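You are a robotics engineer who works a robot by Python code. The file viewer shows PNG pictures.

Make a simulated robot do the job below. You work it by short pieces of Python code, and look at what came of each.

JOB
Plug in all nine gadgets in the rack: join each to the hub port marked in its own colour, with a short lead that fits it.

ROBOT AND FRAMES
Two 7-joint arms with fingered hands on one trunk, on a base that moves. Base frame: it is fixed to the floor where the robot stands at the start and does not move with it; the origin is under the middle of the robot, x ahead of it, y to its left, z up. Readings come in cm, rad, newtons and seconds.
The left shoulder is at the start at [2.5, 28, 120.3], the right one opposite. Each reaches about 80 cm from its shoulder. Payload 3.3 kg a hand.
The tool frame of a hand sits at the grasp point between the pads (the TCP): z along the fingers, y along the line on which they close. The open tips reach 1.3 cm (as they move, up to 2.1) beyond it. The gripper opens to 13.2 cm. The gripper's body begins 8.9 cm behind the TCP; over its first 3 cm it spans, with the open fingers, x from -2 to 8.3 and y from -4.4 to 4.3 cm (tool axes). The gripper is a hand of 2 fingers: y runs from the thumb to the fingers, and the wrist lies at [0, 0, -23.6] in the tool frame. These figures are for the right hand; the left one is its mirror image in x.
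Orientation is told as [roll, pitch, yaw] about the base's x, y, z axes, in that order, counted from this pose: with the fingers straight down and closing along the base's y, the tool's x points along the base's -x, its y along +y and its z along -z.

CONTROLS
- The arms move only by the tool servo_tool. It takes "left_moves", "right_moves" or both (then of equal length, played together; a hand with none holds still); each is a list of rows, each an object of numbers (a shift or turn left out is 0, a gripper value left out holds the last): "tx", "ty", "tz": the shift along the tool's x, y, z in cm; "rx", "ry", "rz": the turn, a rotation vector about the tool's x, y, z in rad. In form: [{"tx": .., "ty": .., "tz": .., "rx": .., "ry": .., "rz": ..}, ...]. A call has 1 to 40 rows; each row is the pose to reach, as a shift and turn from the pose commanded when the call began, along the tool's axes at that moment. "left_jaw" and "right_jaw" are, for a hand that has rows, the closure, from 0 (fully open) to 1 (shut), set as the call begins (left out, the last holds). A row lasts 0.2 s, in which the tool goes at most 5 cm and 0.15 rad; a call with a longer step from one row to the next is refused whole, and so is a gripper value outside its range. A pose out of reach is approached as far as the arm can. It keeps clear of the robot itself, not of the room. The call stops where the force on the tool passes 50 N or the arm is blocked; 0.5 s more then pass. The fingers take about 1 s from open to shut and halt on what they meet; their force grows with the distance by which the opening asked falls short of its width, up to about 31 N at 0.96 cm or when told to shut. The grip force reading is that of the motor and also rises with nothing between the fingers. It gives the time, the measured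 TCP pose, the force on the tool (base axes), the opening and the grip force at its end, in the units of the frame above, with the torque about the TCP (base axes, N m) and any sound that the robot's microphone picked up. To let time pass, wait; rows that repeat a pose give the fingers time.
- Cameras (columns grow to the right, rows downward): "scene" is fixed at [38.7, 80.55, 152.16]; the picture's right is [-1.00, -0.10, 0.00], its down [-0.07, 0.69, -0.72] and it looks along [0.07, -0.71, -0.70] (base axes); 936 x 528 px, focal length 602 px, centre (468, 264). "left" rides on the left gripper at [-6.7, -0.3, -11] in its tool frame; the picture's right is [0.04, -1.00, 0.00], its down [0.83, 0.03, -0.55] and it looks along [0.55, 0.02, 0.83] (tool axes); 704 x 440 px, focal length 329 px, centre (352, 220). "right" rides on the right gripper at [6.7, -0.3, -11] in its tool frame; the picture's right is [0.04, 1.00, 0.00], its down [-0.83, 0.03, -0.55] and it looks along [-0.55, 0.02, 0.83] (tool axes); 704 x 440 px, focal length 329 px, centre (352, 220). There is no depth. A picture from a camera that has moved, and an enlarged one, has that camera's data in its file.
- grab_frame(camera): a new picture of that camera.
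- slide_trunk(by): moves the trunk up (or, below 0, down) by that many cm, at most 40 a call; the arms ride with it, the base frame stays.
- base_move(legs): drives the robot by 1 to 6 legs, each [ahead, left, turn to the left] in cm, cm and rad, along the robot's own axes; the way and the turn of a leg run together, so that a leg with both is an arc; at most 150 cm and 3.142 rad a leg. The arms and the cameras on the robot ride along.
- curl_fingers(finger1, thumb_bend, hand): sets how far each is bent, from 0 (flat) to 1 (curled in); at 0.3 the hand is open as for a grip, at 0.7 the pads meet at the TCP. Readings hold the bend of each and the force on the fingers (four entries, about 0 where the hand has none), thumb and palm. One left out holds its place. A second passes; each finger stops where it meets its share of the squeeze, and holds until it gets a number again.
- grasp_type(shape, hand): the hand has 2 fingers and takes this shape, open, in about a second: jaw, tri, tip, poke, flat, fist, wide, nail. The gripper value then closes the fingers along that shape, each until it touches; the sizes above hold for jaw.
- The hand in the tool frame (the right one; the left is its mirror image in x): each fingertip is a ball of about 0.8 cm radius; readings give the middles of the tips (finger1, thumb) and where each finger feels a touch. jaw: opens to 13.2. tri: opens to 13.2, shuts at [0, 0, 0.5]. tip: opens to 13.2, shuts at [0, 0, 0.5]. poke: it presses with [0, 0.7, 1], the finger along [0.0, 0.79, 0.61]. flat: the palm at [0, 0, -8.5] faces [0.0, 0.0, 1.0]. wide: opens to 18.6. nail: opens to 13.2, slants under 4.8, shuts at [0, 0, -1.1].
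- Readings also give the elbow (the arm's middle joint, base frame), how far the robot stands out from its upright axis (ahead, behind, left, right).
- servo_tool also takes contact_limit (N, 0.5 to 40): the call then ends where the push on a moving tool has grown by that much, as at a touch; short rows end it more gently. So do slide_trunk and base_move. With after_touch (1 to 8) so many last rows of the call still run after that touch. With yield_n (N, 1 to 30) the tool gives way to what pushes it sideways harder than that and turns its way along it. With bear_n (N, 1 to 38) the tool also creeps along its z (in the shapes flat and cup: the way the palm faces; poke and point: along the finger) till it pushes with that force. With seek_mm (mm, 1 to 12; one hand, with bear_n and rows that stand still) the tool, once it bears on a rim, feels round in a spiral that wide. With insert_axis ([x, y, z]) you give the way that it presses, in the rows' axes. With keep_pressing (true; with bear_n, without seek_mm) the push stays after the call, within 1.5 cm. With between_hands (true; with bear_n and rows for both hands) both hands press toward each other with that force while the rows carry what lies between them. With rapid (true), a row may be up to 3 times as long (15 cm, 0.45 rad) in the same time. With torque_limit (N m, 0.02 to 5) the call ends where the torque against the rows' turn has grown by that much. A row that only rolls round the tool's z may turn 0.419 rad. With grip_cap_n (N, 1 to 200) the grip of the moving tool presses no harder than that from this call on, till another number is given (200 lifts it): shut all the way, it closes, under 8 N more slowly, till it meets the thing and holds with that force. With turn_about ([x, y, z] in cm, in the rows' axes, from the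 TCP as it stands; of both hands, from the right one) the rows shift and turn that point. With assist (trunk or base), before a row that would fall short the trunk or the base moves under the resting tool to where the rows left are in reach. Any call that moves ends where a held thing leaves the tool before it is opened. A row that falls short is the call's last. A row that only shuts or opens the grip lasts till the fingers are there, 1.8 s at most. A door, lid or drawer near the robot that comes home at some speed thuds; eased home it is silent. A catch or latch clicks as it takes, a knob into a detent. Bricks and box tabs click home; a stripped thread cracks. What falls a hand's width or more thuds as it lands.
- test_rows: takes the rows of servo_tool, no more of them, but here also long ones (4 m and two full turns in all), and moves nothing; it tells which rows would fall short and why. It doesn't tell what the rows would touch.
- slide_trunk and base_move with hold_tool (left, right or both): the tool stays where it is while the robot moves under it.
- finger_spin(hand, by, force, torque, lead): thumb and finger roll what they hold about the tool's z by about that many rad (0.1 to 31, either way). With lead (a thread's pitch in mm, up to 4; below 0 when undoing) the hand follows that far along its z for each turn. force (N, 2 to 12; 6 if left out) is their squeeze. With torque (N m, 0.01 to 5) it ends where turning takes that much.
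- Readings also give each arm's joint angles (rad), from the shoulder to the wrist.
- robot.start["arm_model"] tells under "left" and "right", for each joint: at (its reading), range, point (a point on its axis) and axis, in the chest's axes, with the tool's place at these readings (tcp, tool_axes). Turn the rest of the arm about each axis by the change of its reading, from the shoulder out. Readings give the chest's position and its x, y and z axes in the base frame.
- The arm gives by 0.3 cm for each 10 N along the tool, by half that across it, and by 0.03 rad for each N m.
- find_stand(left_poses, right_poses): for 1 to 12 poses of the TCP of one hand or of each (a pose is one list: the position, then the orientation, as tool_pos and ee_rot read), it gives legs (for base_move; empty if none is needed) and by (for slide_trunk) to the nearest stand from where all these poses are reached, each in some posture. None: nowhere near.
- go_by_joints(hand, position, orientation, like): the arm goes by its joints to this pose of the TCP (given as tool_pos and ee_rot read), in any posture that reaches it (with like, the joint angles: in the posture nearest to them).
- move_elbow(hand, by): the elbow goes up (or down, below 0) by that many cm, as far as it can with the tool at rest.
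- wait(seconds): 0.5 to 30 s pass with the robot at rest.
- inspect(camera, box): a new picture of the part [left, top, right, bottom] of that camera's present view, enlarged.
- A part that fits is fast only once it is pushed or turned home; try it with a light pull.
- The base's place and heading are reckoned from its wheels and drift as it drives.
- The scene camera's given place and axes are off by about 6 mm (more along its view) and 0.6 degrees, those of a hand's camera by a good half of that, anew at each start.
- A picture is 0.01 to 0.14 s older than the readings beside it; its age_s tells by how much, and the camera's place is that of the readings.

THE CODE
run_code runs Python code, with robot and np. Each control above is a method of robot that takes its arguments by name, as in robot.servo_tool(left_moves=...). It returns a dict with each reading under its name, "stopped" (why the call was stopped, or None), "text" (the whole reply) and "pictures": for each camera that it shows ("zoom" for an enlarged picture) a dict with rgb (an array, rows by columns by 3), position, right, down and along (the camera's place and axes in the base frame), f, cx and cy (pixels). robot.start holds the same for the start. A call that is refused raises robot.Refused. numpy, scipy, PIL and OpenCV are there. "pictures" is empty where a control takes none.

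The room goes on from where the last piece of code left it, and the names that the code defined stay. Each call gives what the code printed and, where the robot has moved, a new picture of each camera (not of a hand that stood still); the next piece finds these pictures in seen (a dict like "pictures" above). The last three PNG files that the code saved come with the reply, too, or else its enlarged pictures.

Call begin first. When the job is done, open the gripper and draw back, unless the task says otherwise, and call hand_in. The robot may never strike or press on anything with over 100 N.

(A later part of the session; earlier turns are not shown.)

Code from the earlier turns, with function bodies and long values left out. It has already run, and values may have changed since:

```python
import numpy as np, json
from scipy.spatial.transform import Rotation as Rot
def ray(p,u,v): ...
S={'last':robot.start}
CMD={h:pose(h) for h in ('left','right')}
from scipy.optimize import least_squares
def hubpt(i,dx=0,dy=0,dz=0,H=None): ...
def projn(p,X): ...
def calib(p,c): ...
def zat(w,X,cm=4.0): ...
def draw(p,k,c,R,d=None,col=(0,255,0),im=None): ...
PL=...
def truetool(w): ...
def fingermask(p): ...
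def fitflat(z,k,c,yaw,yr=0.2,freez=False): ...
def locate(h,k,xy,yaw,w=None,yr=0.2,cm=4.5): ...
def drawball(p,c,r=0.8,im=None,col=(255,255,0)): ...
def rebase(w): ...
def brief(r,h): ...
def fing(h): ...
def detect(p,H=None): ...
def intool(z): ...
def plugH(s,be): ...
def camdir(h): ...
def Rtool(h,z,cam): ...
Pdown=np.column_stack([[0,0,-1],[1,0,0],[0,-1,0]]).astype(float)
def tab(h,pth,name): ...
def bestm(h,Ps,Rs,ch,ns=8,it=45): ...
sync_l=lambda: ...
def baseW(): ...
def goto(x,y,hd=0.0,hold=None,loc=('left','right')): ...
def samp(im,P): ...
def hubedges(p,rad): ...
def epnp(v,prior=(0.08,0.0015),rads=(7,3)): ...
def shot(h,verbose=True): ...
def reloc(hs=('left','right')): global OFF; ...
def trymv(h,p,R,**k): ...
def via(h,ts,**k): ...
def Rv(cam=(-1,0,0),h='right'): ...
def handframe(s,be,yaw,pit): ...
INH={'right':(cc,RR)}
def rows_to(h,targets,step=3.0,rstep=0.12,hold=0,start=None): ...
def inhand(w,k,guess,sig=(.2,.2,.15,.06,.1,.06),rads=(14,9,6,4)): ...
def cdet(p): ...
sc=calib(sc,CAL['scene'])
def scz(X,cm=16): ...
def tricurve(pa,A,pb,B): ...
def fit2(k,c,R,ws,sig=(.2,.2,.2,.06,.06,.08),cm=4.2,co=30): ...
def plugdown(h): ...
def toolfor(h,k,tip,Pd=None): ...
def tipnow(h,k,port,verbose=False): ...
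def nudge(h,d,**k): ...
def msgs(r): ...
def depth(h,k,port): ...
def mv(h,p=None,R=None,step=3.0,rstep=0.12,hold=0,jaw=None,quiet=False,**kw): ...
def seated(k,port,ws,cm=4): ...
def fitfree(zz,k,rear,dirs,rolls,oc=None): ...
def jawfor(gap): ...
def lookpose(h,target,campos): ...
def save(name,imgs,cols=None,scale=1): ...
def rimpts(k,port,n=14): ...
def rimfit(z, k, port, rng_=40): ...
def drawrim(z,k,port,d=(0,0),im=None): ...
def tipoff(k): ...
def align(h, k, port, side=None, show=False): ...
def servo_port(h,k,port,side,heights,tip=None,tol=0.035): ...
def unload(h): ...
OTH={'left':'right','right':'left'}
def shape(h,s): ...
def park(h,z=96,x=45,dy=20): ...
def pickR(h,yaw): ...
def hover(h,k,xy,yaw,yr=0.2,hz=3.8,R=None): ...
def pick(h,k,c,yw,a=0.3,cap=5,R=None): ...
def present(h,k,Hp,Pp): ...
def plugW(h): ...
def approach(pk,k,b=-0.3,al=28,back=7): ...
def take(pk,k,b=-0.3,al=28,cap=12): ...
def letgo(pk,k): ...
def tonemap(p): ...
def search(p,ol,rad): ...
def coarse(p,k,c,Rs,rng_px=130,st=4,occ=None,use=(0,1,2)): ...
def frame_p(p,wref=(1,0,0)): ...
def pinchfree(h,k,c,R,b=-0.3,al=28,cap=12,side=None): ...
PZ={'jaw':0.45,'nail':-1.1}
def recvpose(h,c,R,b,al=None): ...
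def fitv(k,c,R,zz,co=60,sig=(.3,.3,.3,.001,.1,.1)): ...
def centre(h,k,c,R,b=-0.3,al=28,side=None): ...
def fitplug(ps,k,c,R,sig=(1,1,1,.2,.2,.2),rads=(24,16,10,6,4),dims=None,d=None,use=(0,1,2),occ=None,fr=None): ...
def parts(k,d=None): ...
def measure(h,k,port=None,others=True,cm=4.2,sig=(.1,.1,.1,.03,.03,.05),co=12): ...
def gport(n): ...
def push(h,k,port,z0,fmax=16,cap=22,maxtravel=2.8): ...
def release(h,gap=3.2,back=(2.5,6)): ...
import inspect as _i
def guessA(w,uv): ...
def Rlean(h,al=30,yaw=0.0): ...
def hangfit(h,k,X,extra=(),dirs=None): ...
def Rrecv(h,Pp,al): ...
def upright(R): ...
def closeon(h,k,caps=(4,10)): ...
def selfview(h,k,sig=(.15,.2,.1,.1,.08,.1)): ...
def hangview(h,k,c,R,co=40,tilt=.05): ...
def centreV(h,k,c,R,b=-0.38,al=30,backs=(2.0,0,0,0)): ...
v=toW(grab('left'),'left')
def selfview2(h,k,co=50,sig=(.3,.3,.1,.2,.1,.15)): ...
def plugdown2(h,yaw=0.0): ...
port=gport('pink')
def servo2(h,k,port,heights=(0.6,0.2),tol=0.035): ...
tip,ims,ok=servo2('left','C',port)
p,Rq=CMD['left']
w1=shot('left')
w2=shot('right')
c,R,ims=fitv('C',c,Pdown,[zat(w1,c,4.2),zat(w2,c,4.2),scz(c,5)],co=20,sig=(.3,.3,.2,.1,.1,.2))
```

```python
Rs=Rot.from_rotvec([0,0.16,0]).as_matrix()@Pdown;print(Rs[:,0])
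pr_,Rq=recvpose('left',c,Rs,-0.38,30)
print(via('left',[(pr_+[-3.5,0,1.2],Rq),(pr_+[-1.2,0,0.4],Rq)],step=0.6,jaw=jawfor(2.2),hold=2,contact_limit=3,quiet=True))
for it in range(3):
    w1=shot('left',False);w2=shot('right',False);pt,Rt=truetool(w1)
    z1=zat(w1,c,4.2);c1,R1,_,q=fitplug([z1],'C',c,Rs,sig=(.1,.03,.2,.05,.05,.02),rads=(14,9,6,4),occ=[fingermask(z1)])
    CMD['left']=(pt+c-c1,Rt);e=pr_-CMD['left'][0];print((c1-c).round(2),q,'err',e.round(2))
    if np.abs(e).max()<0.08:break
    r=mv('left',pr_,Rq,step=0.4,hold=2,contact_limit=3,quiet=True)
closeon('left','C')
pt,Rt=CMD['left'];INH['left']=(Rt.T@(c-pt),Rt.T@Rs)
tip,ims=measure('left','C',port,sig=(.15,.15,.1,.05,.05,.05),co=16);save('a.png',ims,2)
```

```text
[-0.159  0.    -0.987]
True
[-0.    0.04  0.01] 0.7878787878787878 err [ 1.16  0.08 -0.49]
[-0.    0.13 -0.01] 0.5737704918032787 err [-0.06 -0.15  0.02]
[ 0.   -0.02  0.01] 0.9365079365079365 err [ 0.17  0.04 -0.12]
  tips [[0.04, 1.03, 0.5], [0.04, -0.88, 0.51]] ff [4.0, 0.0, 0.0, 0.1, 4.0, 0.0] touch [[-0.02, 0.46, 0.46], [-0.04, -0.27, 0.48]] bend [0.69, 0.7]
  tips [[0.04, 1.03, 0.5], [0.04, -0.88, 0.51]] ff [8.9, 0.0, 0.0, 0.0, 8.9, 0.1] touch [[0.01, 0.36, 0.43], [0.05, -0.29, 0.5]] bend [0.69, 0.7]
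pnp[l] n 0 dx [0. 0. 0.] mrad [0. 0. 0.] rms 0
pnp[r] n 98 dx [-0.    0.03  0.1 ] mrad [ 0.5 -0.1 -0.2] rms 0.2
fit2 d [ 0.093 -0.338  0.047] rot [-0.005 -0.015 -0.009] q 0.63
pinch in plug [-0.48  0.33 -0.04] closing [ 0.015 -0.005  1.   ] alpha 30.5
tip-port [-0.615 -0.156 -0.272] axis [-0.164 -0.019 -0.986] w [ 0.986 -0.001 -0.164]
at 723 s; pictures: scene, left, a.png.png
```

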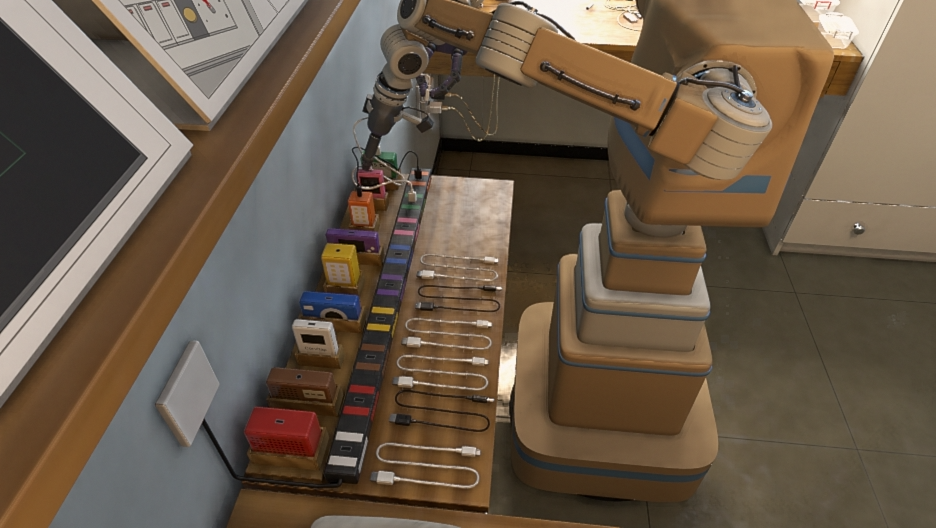

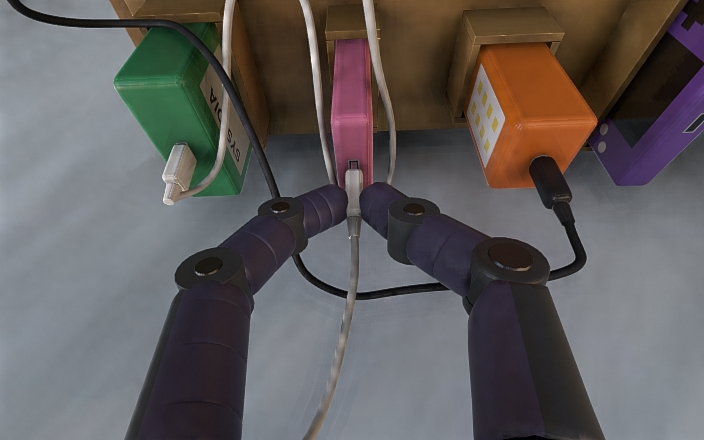

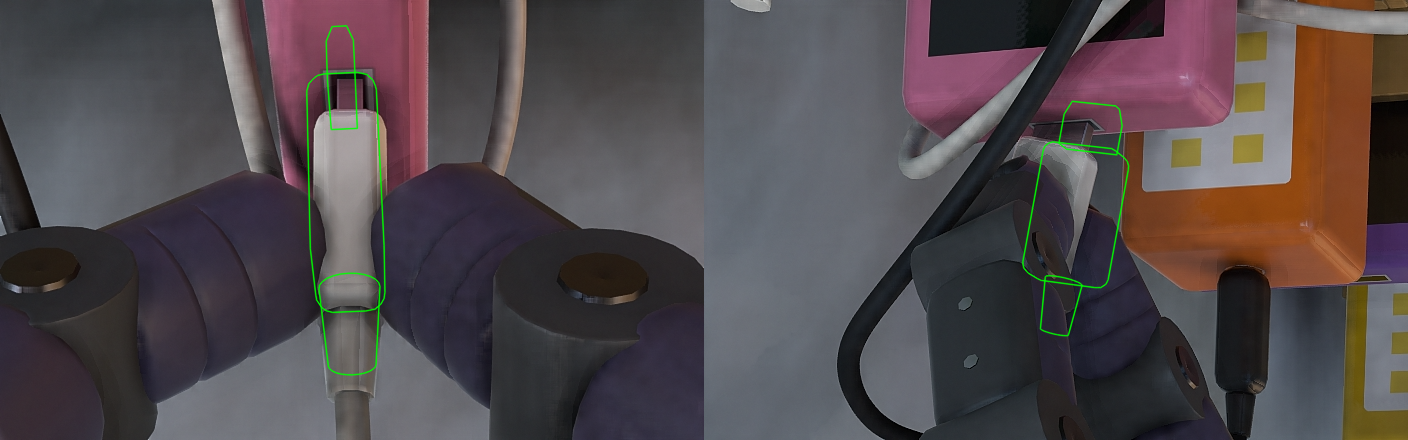

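```python
w1=shot('left',False);w2=shot('right',False);z1=zat(w1,c,4.2);z2=zat(w2,c,4.2);out=[]
for tl in (.16,.22,.28,.34):
    Rt_=Rot.from_rotvec([0,tl,0]).as_matrix()@Pdown;c0=port-Rt_[:,0]*1.3
    cc,RR,_,q=fitplug([z2],'C',c0,Rt_,sig=(.2,.2,.02,.02,.02,.1),rads=(9,6,4),use=(0,1),occ=[fingermask(z2)]);out.append((q,cc,RR));print(tl,cc,RR[:,0],q)
q,cc,RR=max(out,key=lambda x:x[0])
c1,R1,_,q=fitplug([z1],'C',cc,RR,sig=(.15,.1,.2,.05,.05,.02),rads=(14,9,6,4),occ=[fingermask(z1)]);print(c1-cc,q)
pt,Rt=truetool(w1);print('pinch',(R1.T@(pt+0.45*Rt[:,2]-c1)).round(2),S['last']['left_wrist_force'])
save('a.png',[draw(z1,'C',c1,R1),draw(z2,'C',cc,RR)])
```

```text
0.16 [ 67.748 -12.289  86.586] [-0.208  0.001 -0.978] 0.46153846153846156
0.22 [ 67.768 -12.289  86.58 ] [-0.232  0.001 -0.973] 0.48717948717948717
0.28 [ 67.781 -12.288  86.584] [-0.242 -0.    -0.97 ] 0.5
0.34 [ 67.788 -12.288  86.576] [-0.26  -0.001 -0.966] 0.48717948717948717
[-0.009 -0.122 -0.026] 0.875
pinch [-0.51 -0.36 -0.04] [-0.2, 0.7, -0.2]
at 723 s; pictures: a.png.png
```

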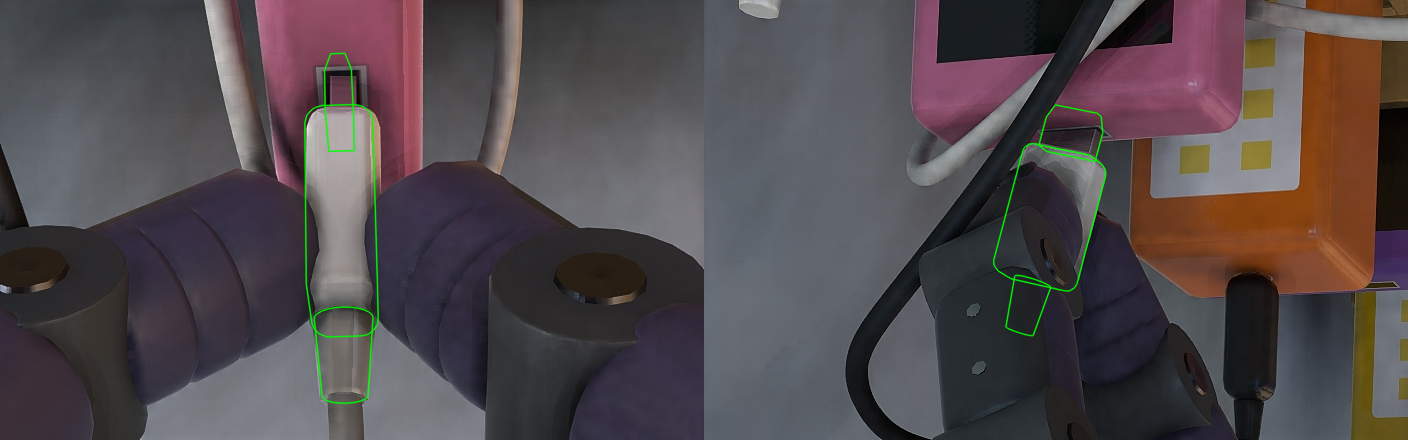

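```python
def stuckfit(h,k,port,c,R):
    w1=shot(h,False);w2=shot(OTH[h],False);z1=zat(w1,c,4.2);z2=zat(w2,c,4.2);out=[];t0=np.arctan2(-R[0,0],-R[2,0]);d=np.linalg.norm(c-port)
    for tl in (t0-.08,t0,t0+.08):
        Rt_=Rot.from_rotvec([0,tl,0]).as_matrix()@Pdown;c0=port-Rt_[:,0]*d
        cc,RR,_,q=fitplug([z2],k,c0,Rt_,sig=(.2,.2,.02,.02,.02,.15),rads=(9,6,4),use=(0,1),occ=[fingermask(z2)]);out.append((q,cc,RR))
    q2,cc,RR=max(out,key=lambda x:x[0]);oc=fingermask(z1)
    uv,_,s_=coarse(z1,k,cc,[RR],30,2,occ=oc,use=(0,1));o,dr=ray(z1,*uv);c0=o+dr*((cc-o)@dr)
    c1,R1,_,q=fitplug([z1],k,c0,RR,sig=(.1,.08,.2,.05,.05,.02),rads=(9,6,4),occ=[oc])
    pt,Rt=truetool(w1);CMD[h]=(pt+cc-c1,Rt);INH[h]=(Rt.T@(c1-pt),Rt.T@R1)
    print('plug',(cc-port).round(2),'axis',R1[:,0].round(3),'gap',round(np.linalg.norm(cc-port)-PL[k]['L']/2,2),'q',round(q2,2),round(q,2),'d',(c1-cc).round(2),'pinch',(R1.T@(pt+PZ[S['last'][h+'_shape']]*Rt[:,2]-c1)).round(2),'F',S['last'][h+'_wrist_force'])
    return cc,RR,[draw(z1,k,c1,R1),draw(z2,k,cc,RR)]
CMD['left']=(pt+cc-c1,Rt)
mv('left',jaw=jawfor(1.3),hold=3,grip_cap_n=200,quiet=True)
nudge('left',0.42*RR[:,1]*np.sign(RR[0,1])+0.1*RR[:,0],contact_limit=2.5)
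closeon('left','C')
cc,RR,ims=stuckfit('left','C',port,cc,RR);save('a.png',ims)
```

```text
>> ["left hand out of reach, approached as far as the arm can: row 2 (row 2: the arm would meet the robot's body; short by 0.4 cm and 0.0 rad)"]
  tips [[0.0, 0.97, 0.66], [0.01, -0.91, 0.55]] ff [4.2, 0.0, 0.0, 0.0, 4.6, 0.0] touch [[0.04, 0.43, 0.59], [0.02, -0.27, 0.46]] bend [0.68, 0.7]
  tips [[0.0, 0.97, 0.66], [-0.02, -0.76, 0.5]] ff [10.1, 0.0, 0.0, 0.0, 10.3, 0.0] touch [[-0.04, 0.51, 0.53], [0.06, -0.35, 0.49]] bend [0.69, 0.7]
plug [ 0.34 -0.    1.21] axis [-0.247 -0.    -0.969] gap 0.26 q 0.49 0.95 d [-0.02 -0.15 -0.02] pinch [-0.52 -0.37 -0.08] F [0.2, 0.3, 0.3]
at 729 s; pictures: scene, a.png.png
```

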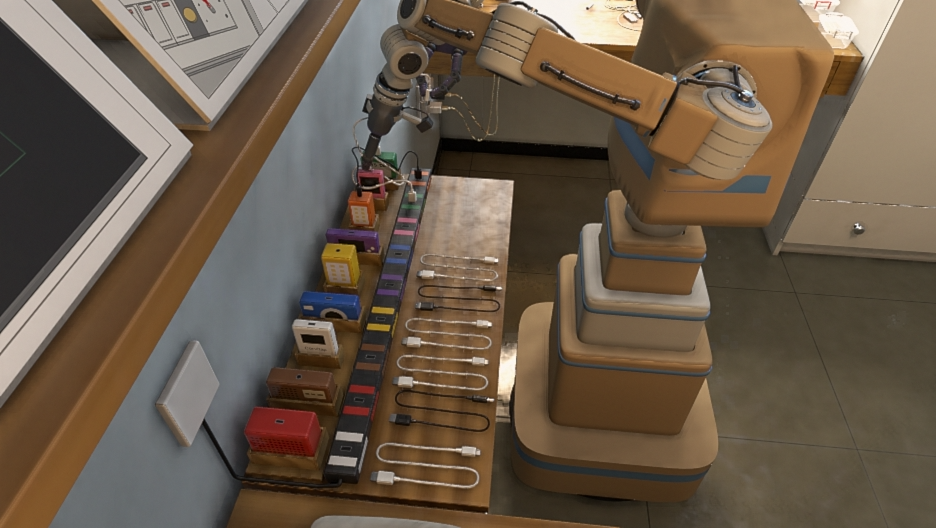

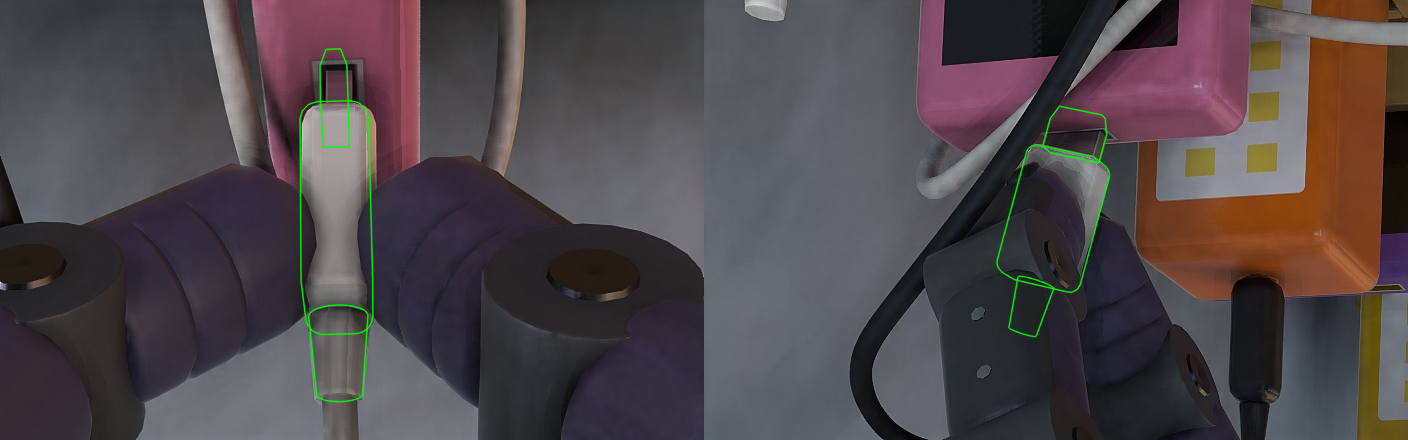

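```python
pt,Rt=CMD['left'];piv=port+[0,0,-0.1];Rd=Rot.from_rotvec([0,-0.24,0]).as_matrix()
print(via('left',[(piv+Rd@(pt-piv),Rd@Rt)],step=0.2,rstep=0.03,hold=2,contact_limit=4));fing('left')
cc,RR,ims=stuckfit('left','C',port,port+[0,0,1.26],Pdown);save('a.png',ims)
```

```text
l [ 66.79 -12.43  87.4 ] [-0.009  0.609  3.133] F [0.6, -0.1, 2.0] M [0.0, 0.0, -0.01] gap 0.03 gf 9.8 q [ 1.9  -0.11 -1.99  1.24 -1.12 -0.19  1.37]
True
  tips [[0.0, 0.97, 0.66], [-0.02, -0.76, 0.5]] ff [10.0, 0.0, 0.0, 0.0, 10.4, 0.0] touch [[-0.02, 0.51, 0.49], [-0.01, -0.24, 0.47]] bend [0.69, 0.7]
plug [-0.08  0.    1.3 ] axis [-0.027 -0.019 -0.999] gap 0.3 q 0.33 0.69 d [-0.1  -0.21 -0.17] pinch [-0.69 -0.18 -0.12] F [0.6, -0.1, 2.0]
at 732 s; pictures: scene, left, a.png.png
```

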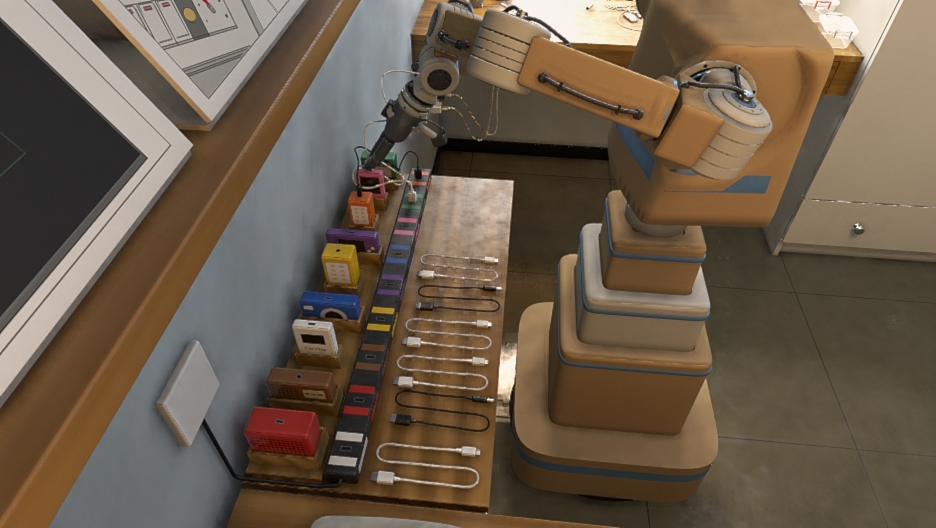

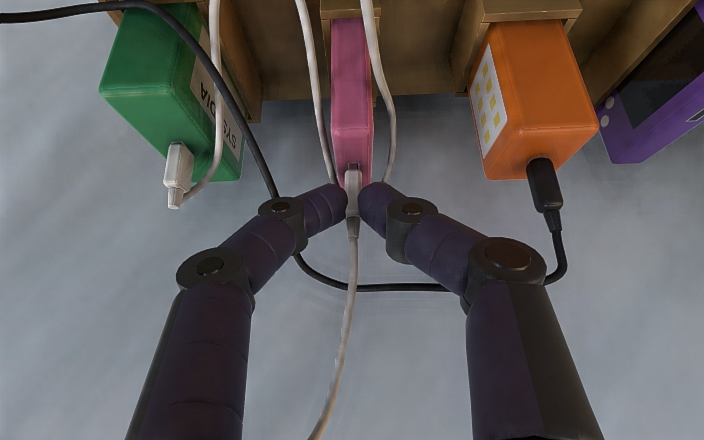

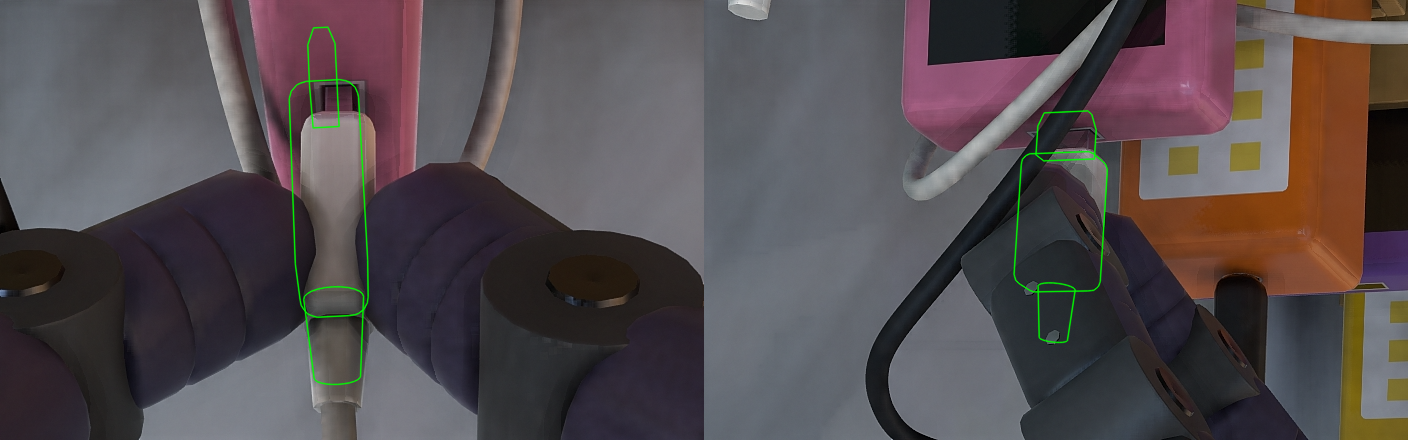

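```python
mv('left',jaw=1.0,hold=3,grip_cap_n=22,quiet=True);fing('left')
sn=push('left','C',port,-0.4,cap=22,maxtravel=1.2);fing('left')
w1=shot('left',False);w2=shot('right',False)
save('a.png',[zat(w1,port+[0,0,1],4)['rgb'],zat(w2,port+[0,0,1],4)['rgb']])
```

```text
tips [[-0.04, 0.88, 0.41], [-0.02, -0.76, 0.5]] ff [20.6, 0.1, 0.0, 0.1, 20.8, 0.0] touch [[-0.05, 0.52, 0.54], [-0.02, -0.24, 0.49]] bend [0.69, 0.7]
  >> ['heard: snap']
push ['-0.45:4.3', '-0.49:10.6', '-0.83:11.4', '-0.87:13.5'] F [-0.3, 0.5, 13.5] snap True
  tips [[-0.04, 0.88, 0.41], [0.03, -0.75, 0.43]] ff [23.2, 0.1, 0.1, 0.0, 25.1, 0.1] touch [[0.0, 0.53, 0.46], [-0.04, -0.23, 0.4]] bend [0.69, 0.71]
at 735 s; pictures: scene, left, a.png.png
```

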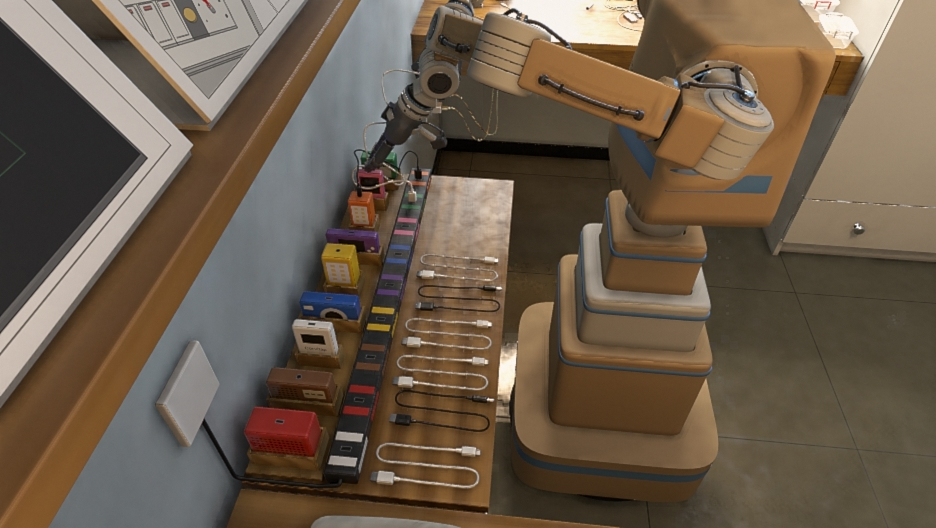

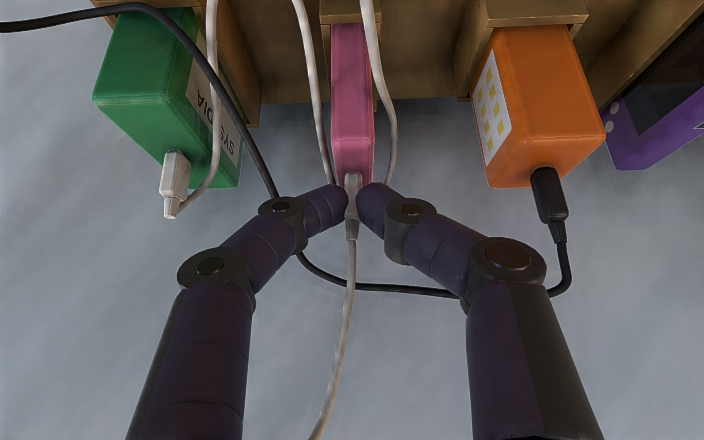

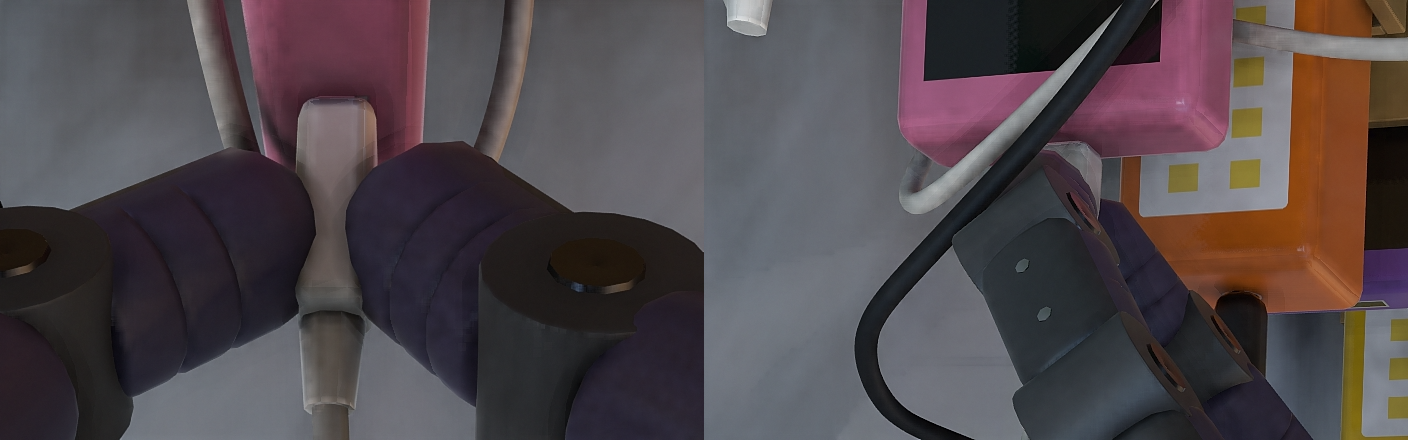

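```python
print(release('left',gap=2.6))
w1=shot('left');w2=shot('right')
save('a.png',seated('C',port,[w1,w2,sc]),2)
```

```text
unloaded [-0.5, 1.1, 2.6]
l [ 59.11 -12.43  93.91] [-0.01   0.608  3.132] F [-0.1, -0.1, 1.0] M [0.01, 0.0, 0.01] gap 2.57 gf 0.0 q [ 2.17 -0.06 -1.92  1.66 -1.24 -0.1   1.72]
True
pnp[l] n 0 dx [0. 0. 0.] mrad [0. 0. 0.] rms 0
pnp[r] n 96 dx [-0.01  0.04  0.07] mrad [ 0.5  0.1 -0.3] rms 0.2
seated gap 0.004 xy [-0.05  0.02] axis [ 0.01  0.01 -1.  ] q 0.83
at 744 s; pictures: scene, left, a.png.png
```

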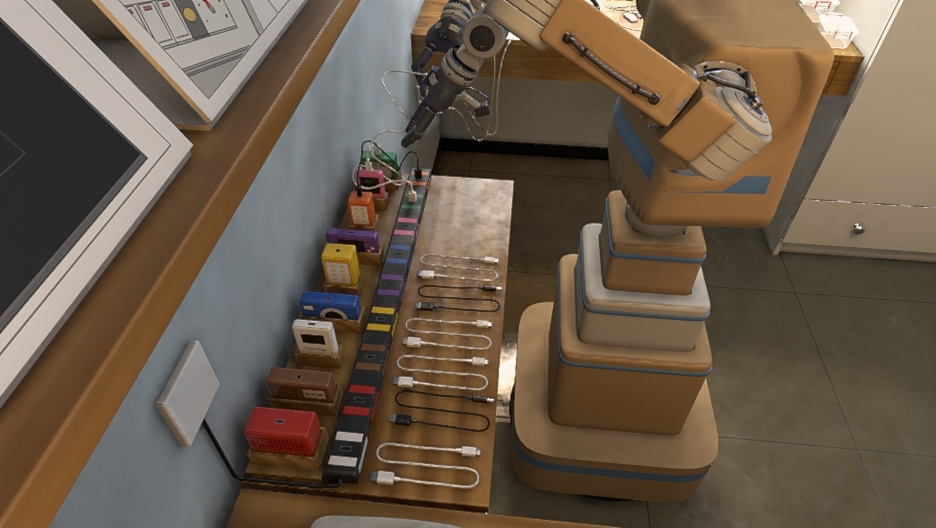

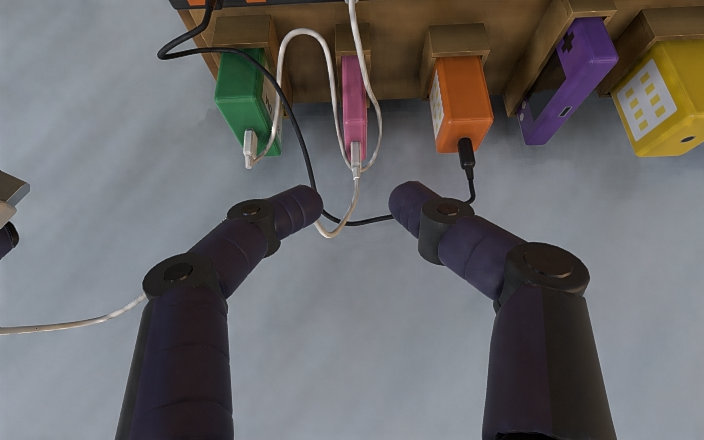

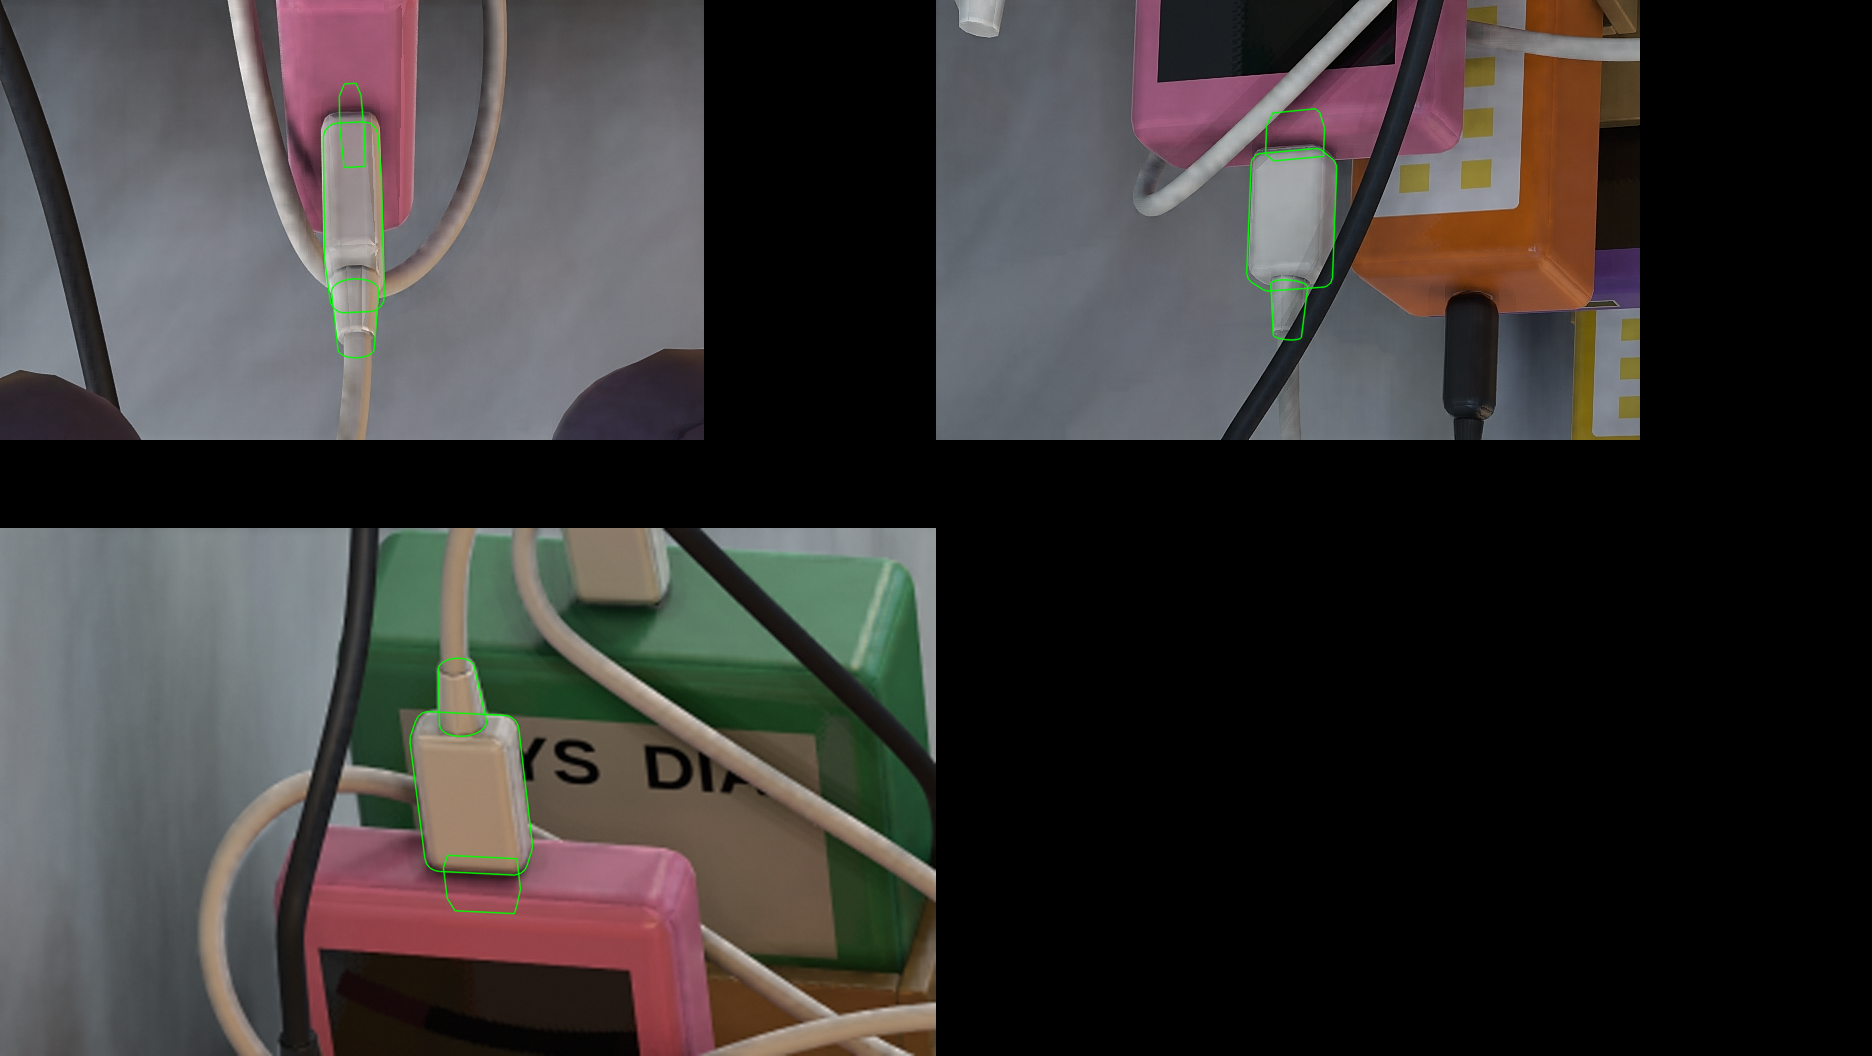

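```python
print(via('left',[([50,-6,97],Rlean('left',20,-0.3))],quiet=True),park('left'))
port=hubpt(2)
p,Rq=toolfor('right','A',[55,-24,91],plugdown2('right',0.3))
print(via('right',[(p,Rq)],step=1.2,rstep=0.08));fing('right')
goto(10,0.5)
p,Rq=lookpose('left',port+[0,0,1],port+[-12,21,15]);print(p)
print(via('left',[(p,Rq)],step=2.5))
```

```text
True True
r [ 54.79 -24.07  93.46] [ 0.008 -0.483  0.296] F [0.7, -0.1, 0.8] M [-0.04, 0.0, 0.0] gap 0.75 gf 12.1 q [ 2.15  0.19 -1.84  1.9  -1.17 -0.04  1.43]
True
  tips [[0.0, 0.87, 0.41], [0.0, -0.93, 0.41]] ff [8.7, 0.1, 0.0, 0.1, 8.7, 0.0] touch [[-0.04, 0.35, 0.43], [0.0, -0.37, 0.39]] bend [0.7, 0.68]
base [9.475 0.543 0.003]
reloc n 401 d [0.063 0.112 0.004] rms 0.18 base [9.547 0.605 0.007]
[52.705  6.927 87.114]
l [52.79  6.94 87.27] [-0.001  0.473  2.09 ] F [-0.1, -0.4, 0.8] M [0.01, -0.01, 0.01] gap 2.57 gf 0.0 q [ 2.03  0.37 -2.02  1.91 -0.75  0.03  0.52]
True
at 756 s; pictures: scene, right, left
```

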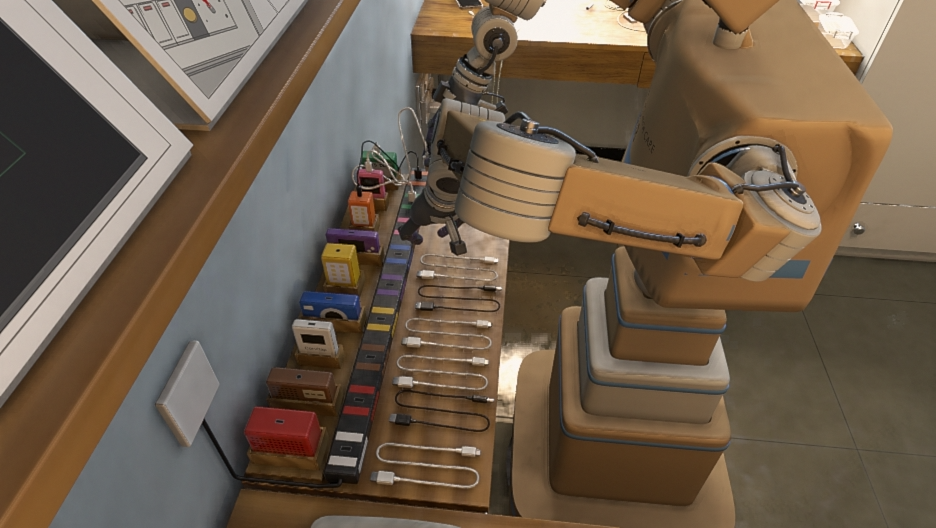

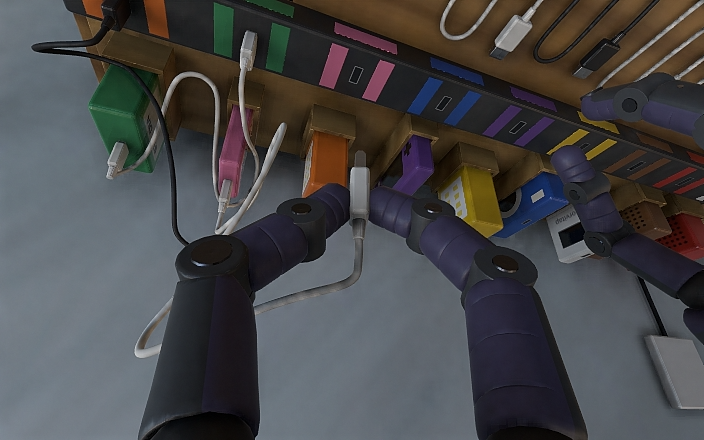

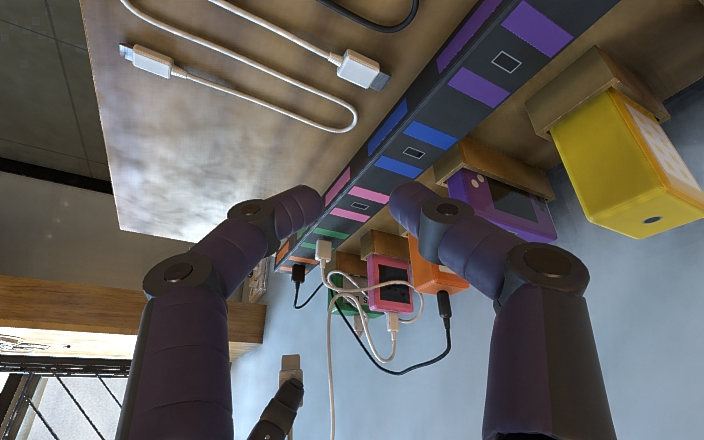

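```python
def approachport(h,k,port,z=2.0):
    p,Rq=toolfor(h,k,port+[0,0,z],plugdown2(h,0))
    ok=via(h,[(p+[-2.5,0,3],Rq),(p,Rq)],step=0.8,rstep=0.08,hold=2,contact_limit=3);fing(h)
    if not ok:return None
    tip,ims=measure(h,k,port,sig=(.15,.15,.1,.05,.05,.08),co=20)
    p,Rq=toolfor(h,k,port+[0,0,1.0],plugdown2(h,0));mv(h,p,Rq,step=0.5,hold=1,contact_limit=3,quiet=True)
    return ims
ims=approachport('right','A',port)
if ims:
    tip,ims2,ok=servo2('right','A',port);print(ok);save('a.png',ims+ims2,2)
```

```text
r [59.44 -4.77 83.24] [ 0.008 -0.482 -0.008] F [0.1, -0.6, -0.5] M [0.02, 0.03, 0.0] gap 0.76 gf 12.2 q [ 1.92 -0.06 -2.01  1.54 -1.14 -0.18  1.62]
  tips [[0.0, 0.87, 0.41], [0.0, -0.93, 0.41]] ff [9.3, 0.0, 0.1, 0.1, 9.3, 0.0] touch [[0.09, 0.46, 0.46], [-0.06, -0.44, 0.44]] bend [0.7, 0.68]
pnp[r] n 138 dx [-0.02 -0.11 -0.06] mrad [ 1.2 -1.4  1.7] rms 0.16
pnp[l] n 113 dx [-0.05 -0.02 -0.06] mrad [ 0.6 -2.6  0.9] rms 0.17
fit2 d [ 0.101 -0.047  0.013] rot [ 0.006 -0.01   0.06 ] q 0.69
pinch in plug [-0.29  0.05 -0.01] closing [0.004 0.005 1.   ] alpha 31.1
tip-port [-0.134 -0.005  1.943] axis [-0.061  0.012 -0.998] w [-0.998  0.008  0.061]
tip-port [-0.01   0.016  0.906] axis [-0.006 -0.005] yaw -0.006 | e [ 0.01 -0.01 -0.01] inhand d [0.01 0.   0.  ] rim 0.86 q 0.87 side 0.023 n 133
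tip-port [0.017 0.003 0.607] axis [-0.005 -0.004] yaw -0.004 | e [-0.01 -0.02 -0.01] inhand d [0.01 0.   0.  ] rim 0.76 q 0.84 side 0.021 n 120
tip-port [-0.     0.02   0.208] axis [-0.007 -0.003] yaw -0.006 | e [ 0.02 -0.02 -0.04] inhand d [0.01 0.   0.  ] rim 0.68 q 0.79 side 0.019 n 115
True
at 765 s; pictures: scene, right, a.png.png
```

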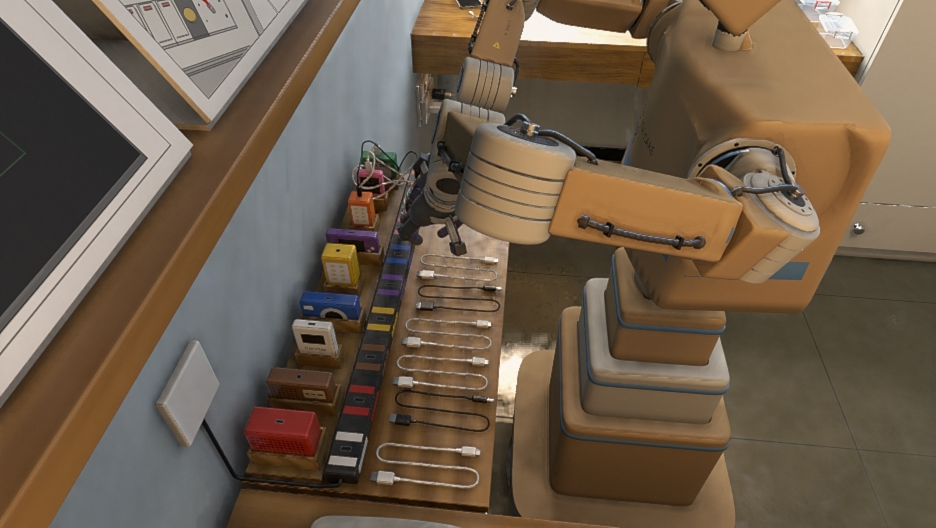

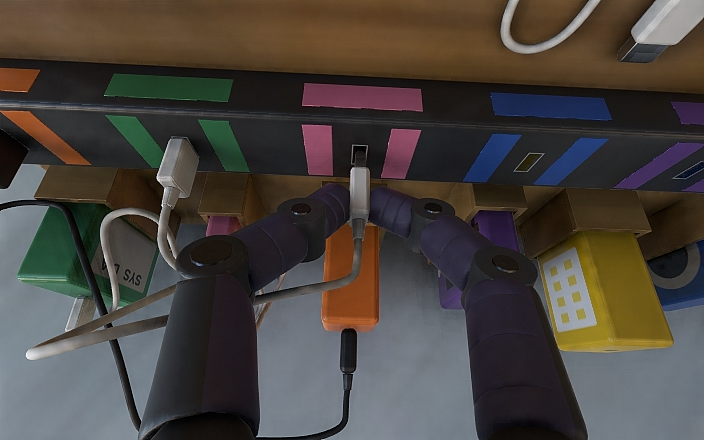

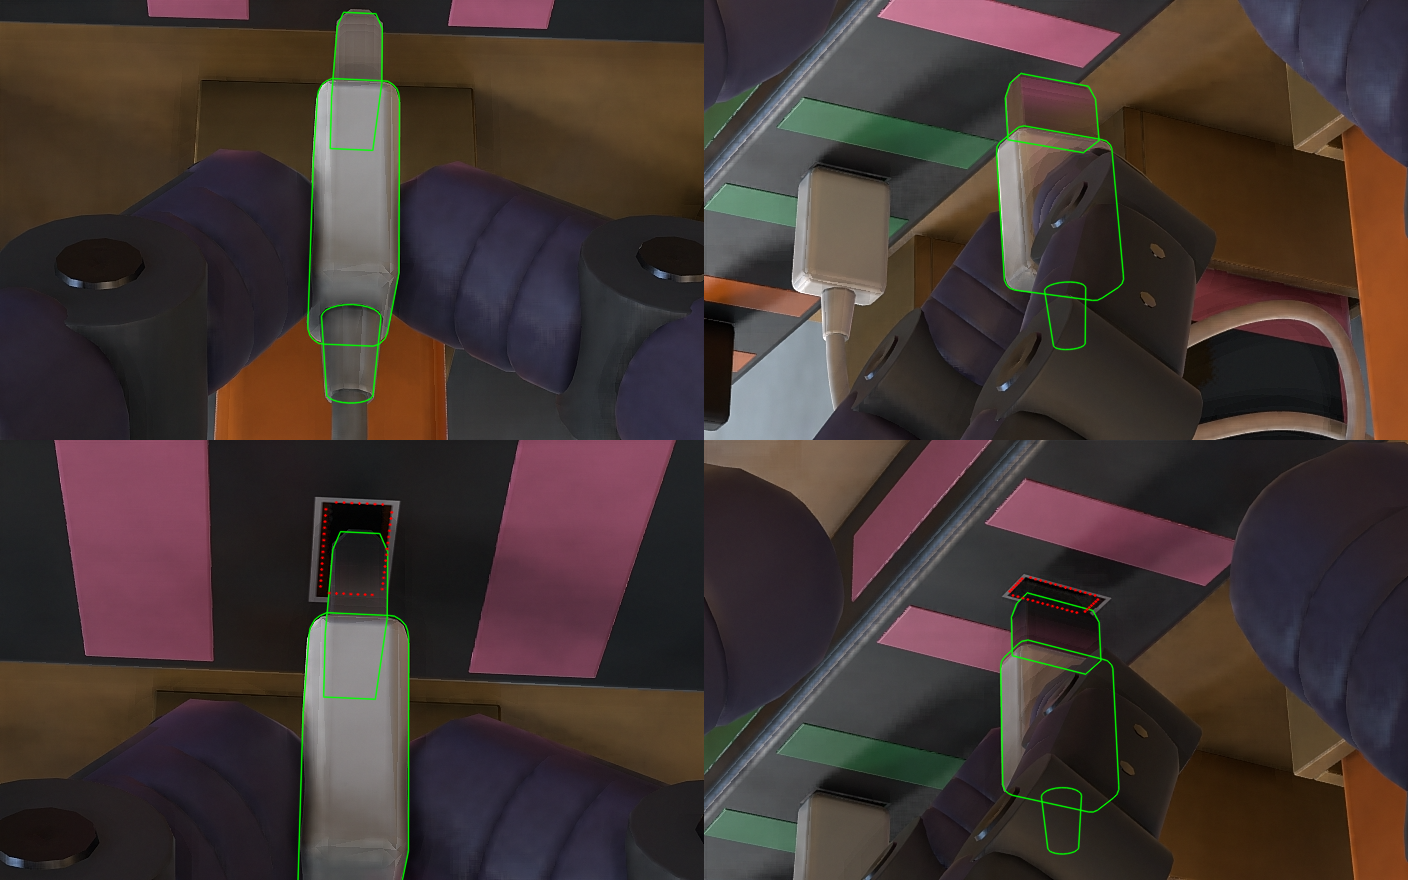

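```python
sn=push('right','A',port,tip[2]-port[2],maxtravel=2.2)
if sn: print(release('right'))
w1=shot('right');w2=shot('left')
save('a.png',seated('A',port,[w1,w2]))
```

```text
>> ['heard: snap']
push ['0.16:-0.2', '-0.04:2.0', '-0.20:3.2', '-0.25:5.3', '-0.41:8.1', '-0.51:11.7', '-0.79:9.9', '-1.03:13.8'] F [0.4, -1.8, 13.8] snap True
unloaded [2.6, -2.0, 1.7]
r [51.91 -4.48 87.71] [-0.005 -0.544  0.007] F [-0.4, -0.2, -0.4] M [0.0, 0.01, -0.02] gap 3.15 gf 0.0 q [ 2.13 -0.12 -1.98  1.94 -1.21 -0.18  2.04]
True
pnp[r] n 163 dx [ 0.01  0.03 -0.02] mrad [ 0.1 -1.   0.2] rms 0.15
pnp[l] n 103 dx [-0.06 -0.03 -0.05] mrad [ 0.2 -1.4  0.4] rms 0.15
seated gap 0.003 xy [0.02 0.03] axis [ 0.02 -0.02 -1.  ] q 1.0
at 778 s; pictures: scene, right, a.png.png
```

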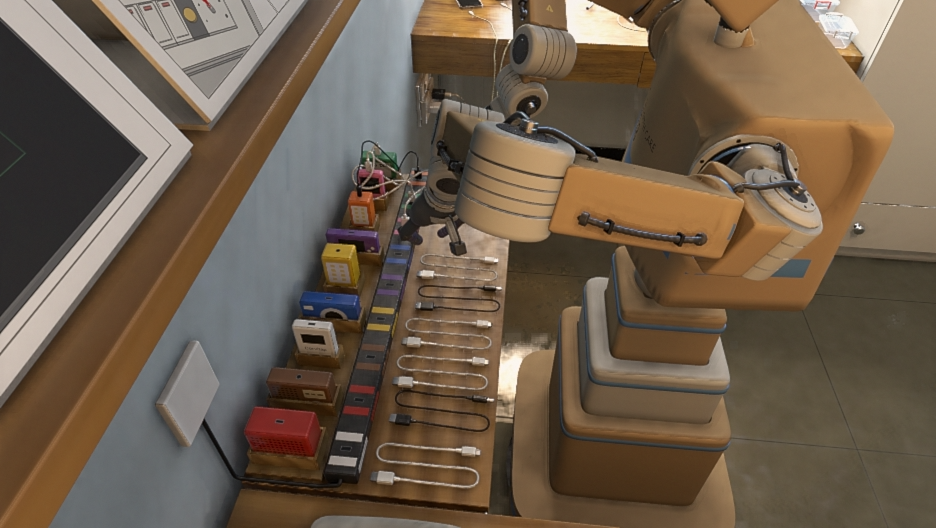

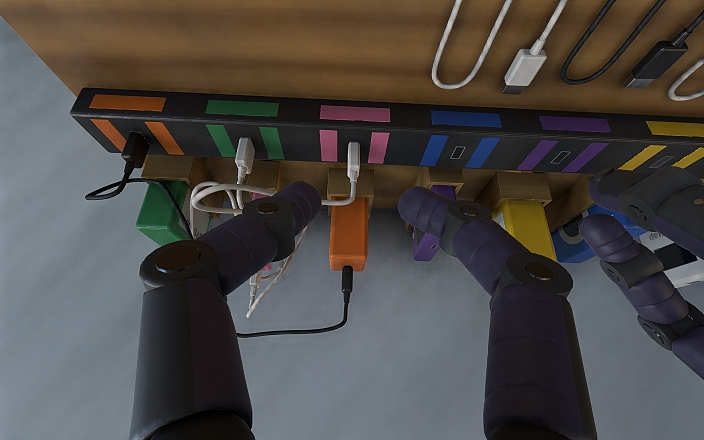

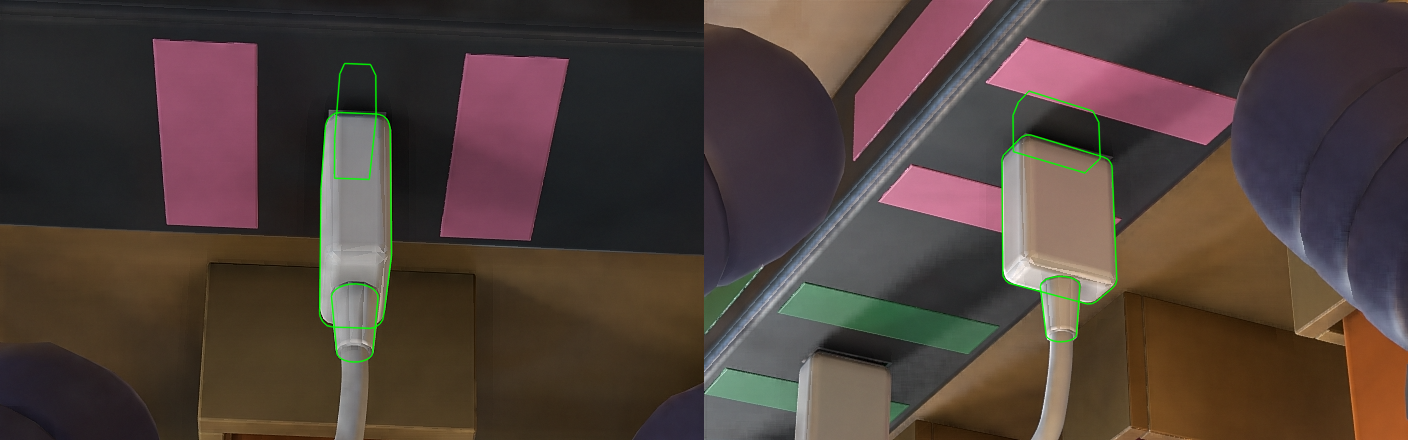

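```python
src=_i.getsource(hubedges).replace('def hubedges(p,rad):','def hubedges(p,rad,ct=0.13,loose=1.0):').replace('<0.13','<ct').replace('abs(t[j,k-3]-1)<.25 and abs(t[j,k+4])<.2 and rs[j,k-3]<.22 and rs[j,k+4]<.14','abs(t[j,k-3]-1)<.25*loose and abs(t[j,k+4])<.2*loose and rs[j,k-3]<.22*loose and rs[j,k+4]<.14*loose')
exec(src)
for ct_,lo in [(.13,1),(.2,1),(.3,1),(.3,1.6),(.4,2)]:
    X_,N_,T_,ids=hubedges(v,7,ct_,lo);print(ct_,lo,len(X_),sorted(set(ids)))
def epnp(v,prior=(0.08,0.0015),rads=(7,3)):
    for ct,lo in ((.13,1),(.33,1.5)):
        x=np.zeros(6);n=0;rms=0
        for rad in rads:
            X,N,T,ids=hubedges(calib(v,x),rad,ct,lo)
            if len(X)<12: x=x*0;n=0;break
            f=lambda x:np.r_[((projn(calib(v,x),X)-T)*N).sum(1)/0.5,x[:3]/prior[0],x[3:]/prior[1]]
            s=least_squares(f,x,loss='cauchy',f_scale=1.0 if rad<5 else 4,x_scale=[.1]*3+[.002]*3);x=s.x;n=len(X);rms=np.median(np.abs(s.fun[:n]))*0.5*1.48
        if n>=35:break
    return x,n,rms
print(epnp(v))
print(via('right',[(CMD['right'][0]+[-3,-4,5],CMD['right'][1])],quiet=True),park('right'))
```

```text
0.13 1 5 [1, 3]
0.2 1 5 [1, 3]
0.3 1 5 [1, 3]
0.3 1.6 10 [1, 3]
0.4 2 27 [0, 1, 2, 3]
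(array([0., 0., 0., 0., 0., 0.]), 0, 0)
True True
at 781 s; pictures: scene, right
```

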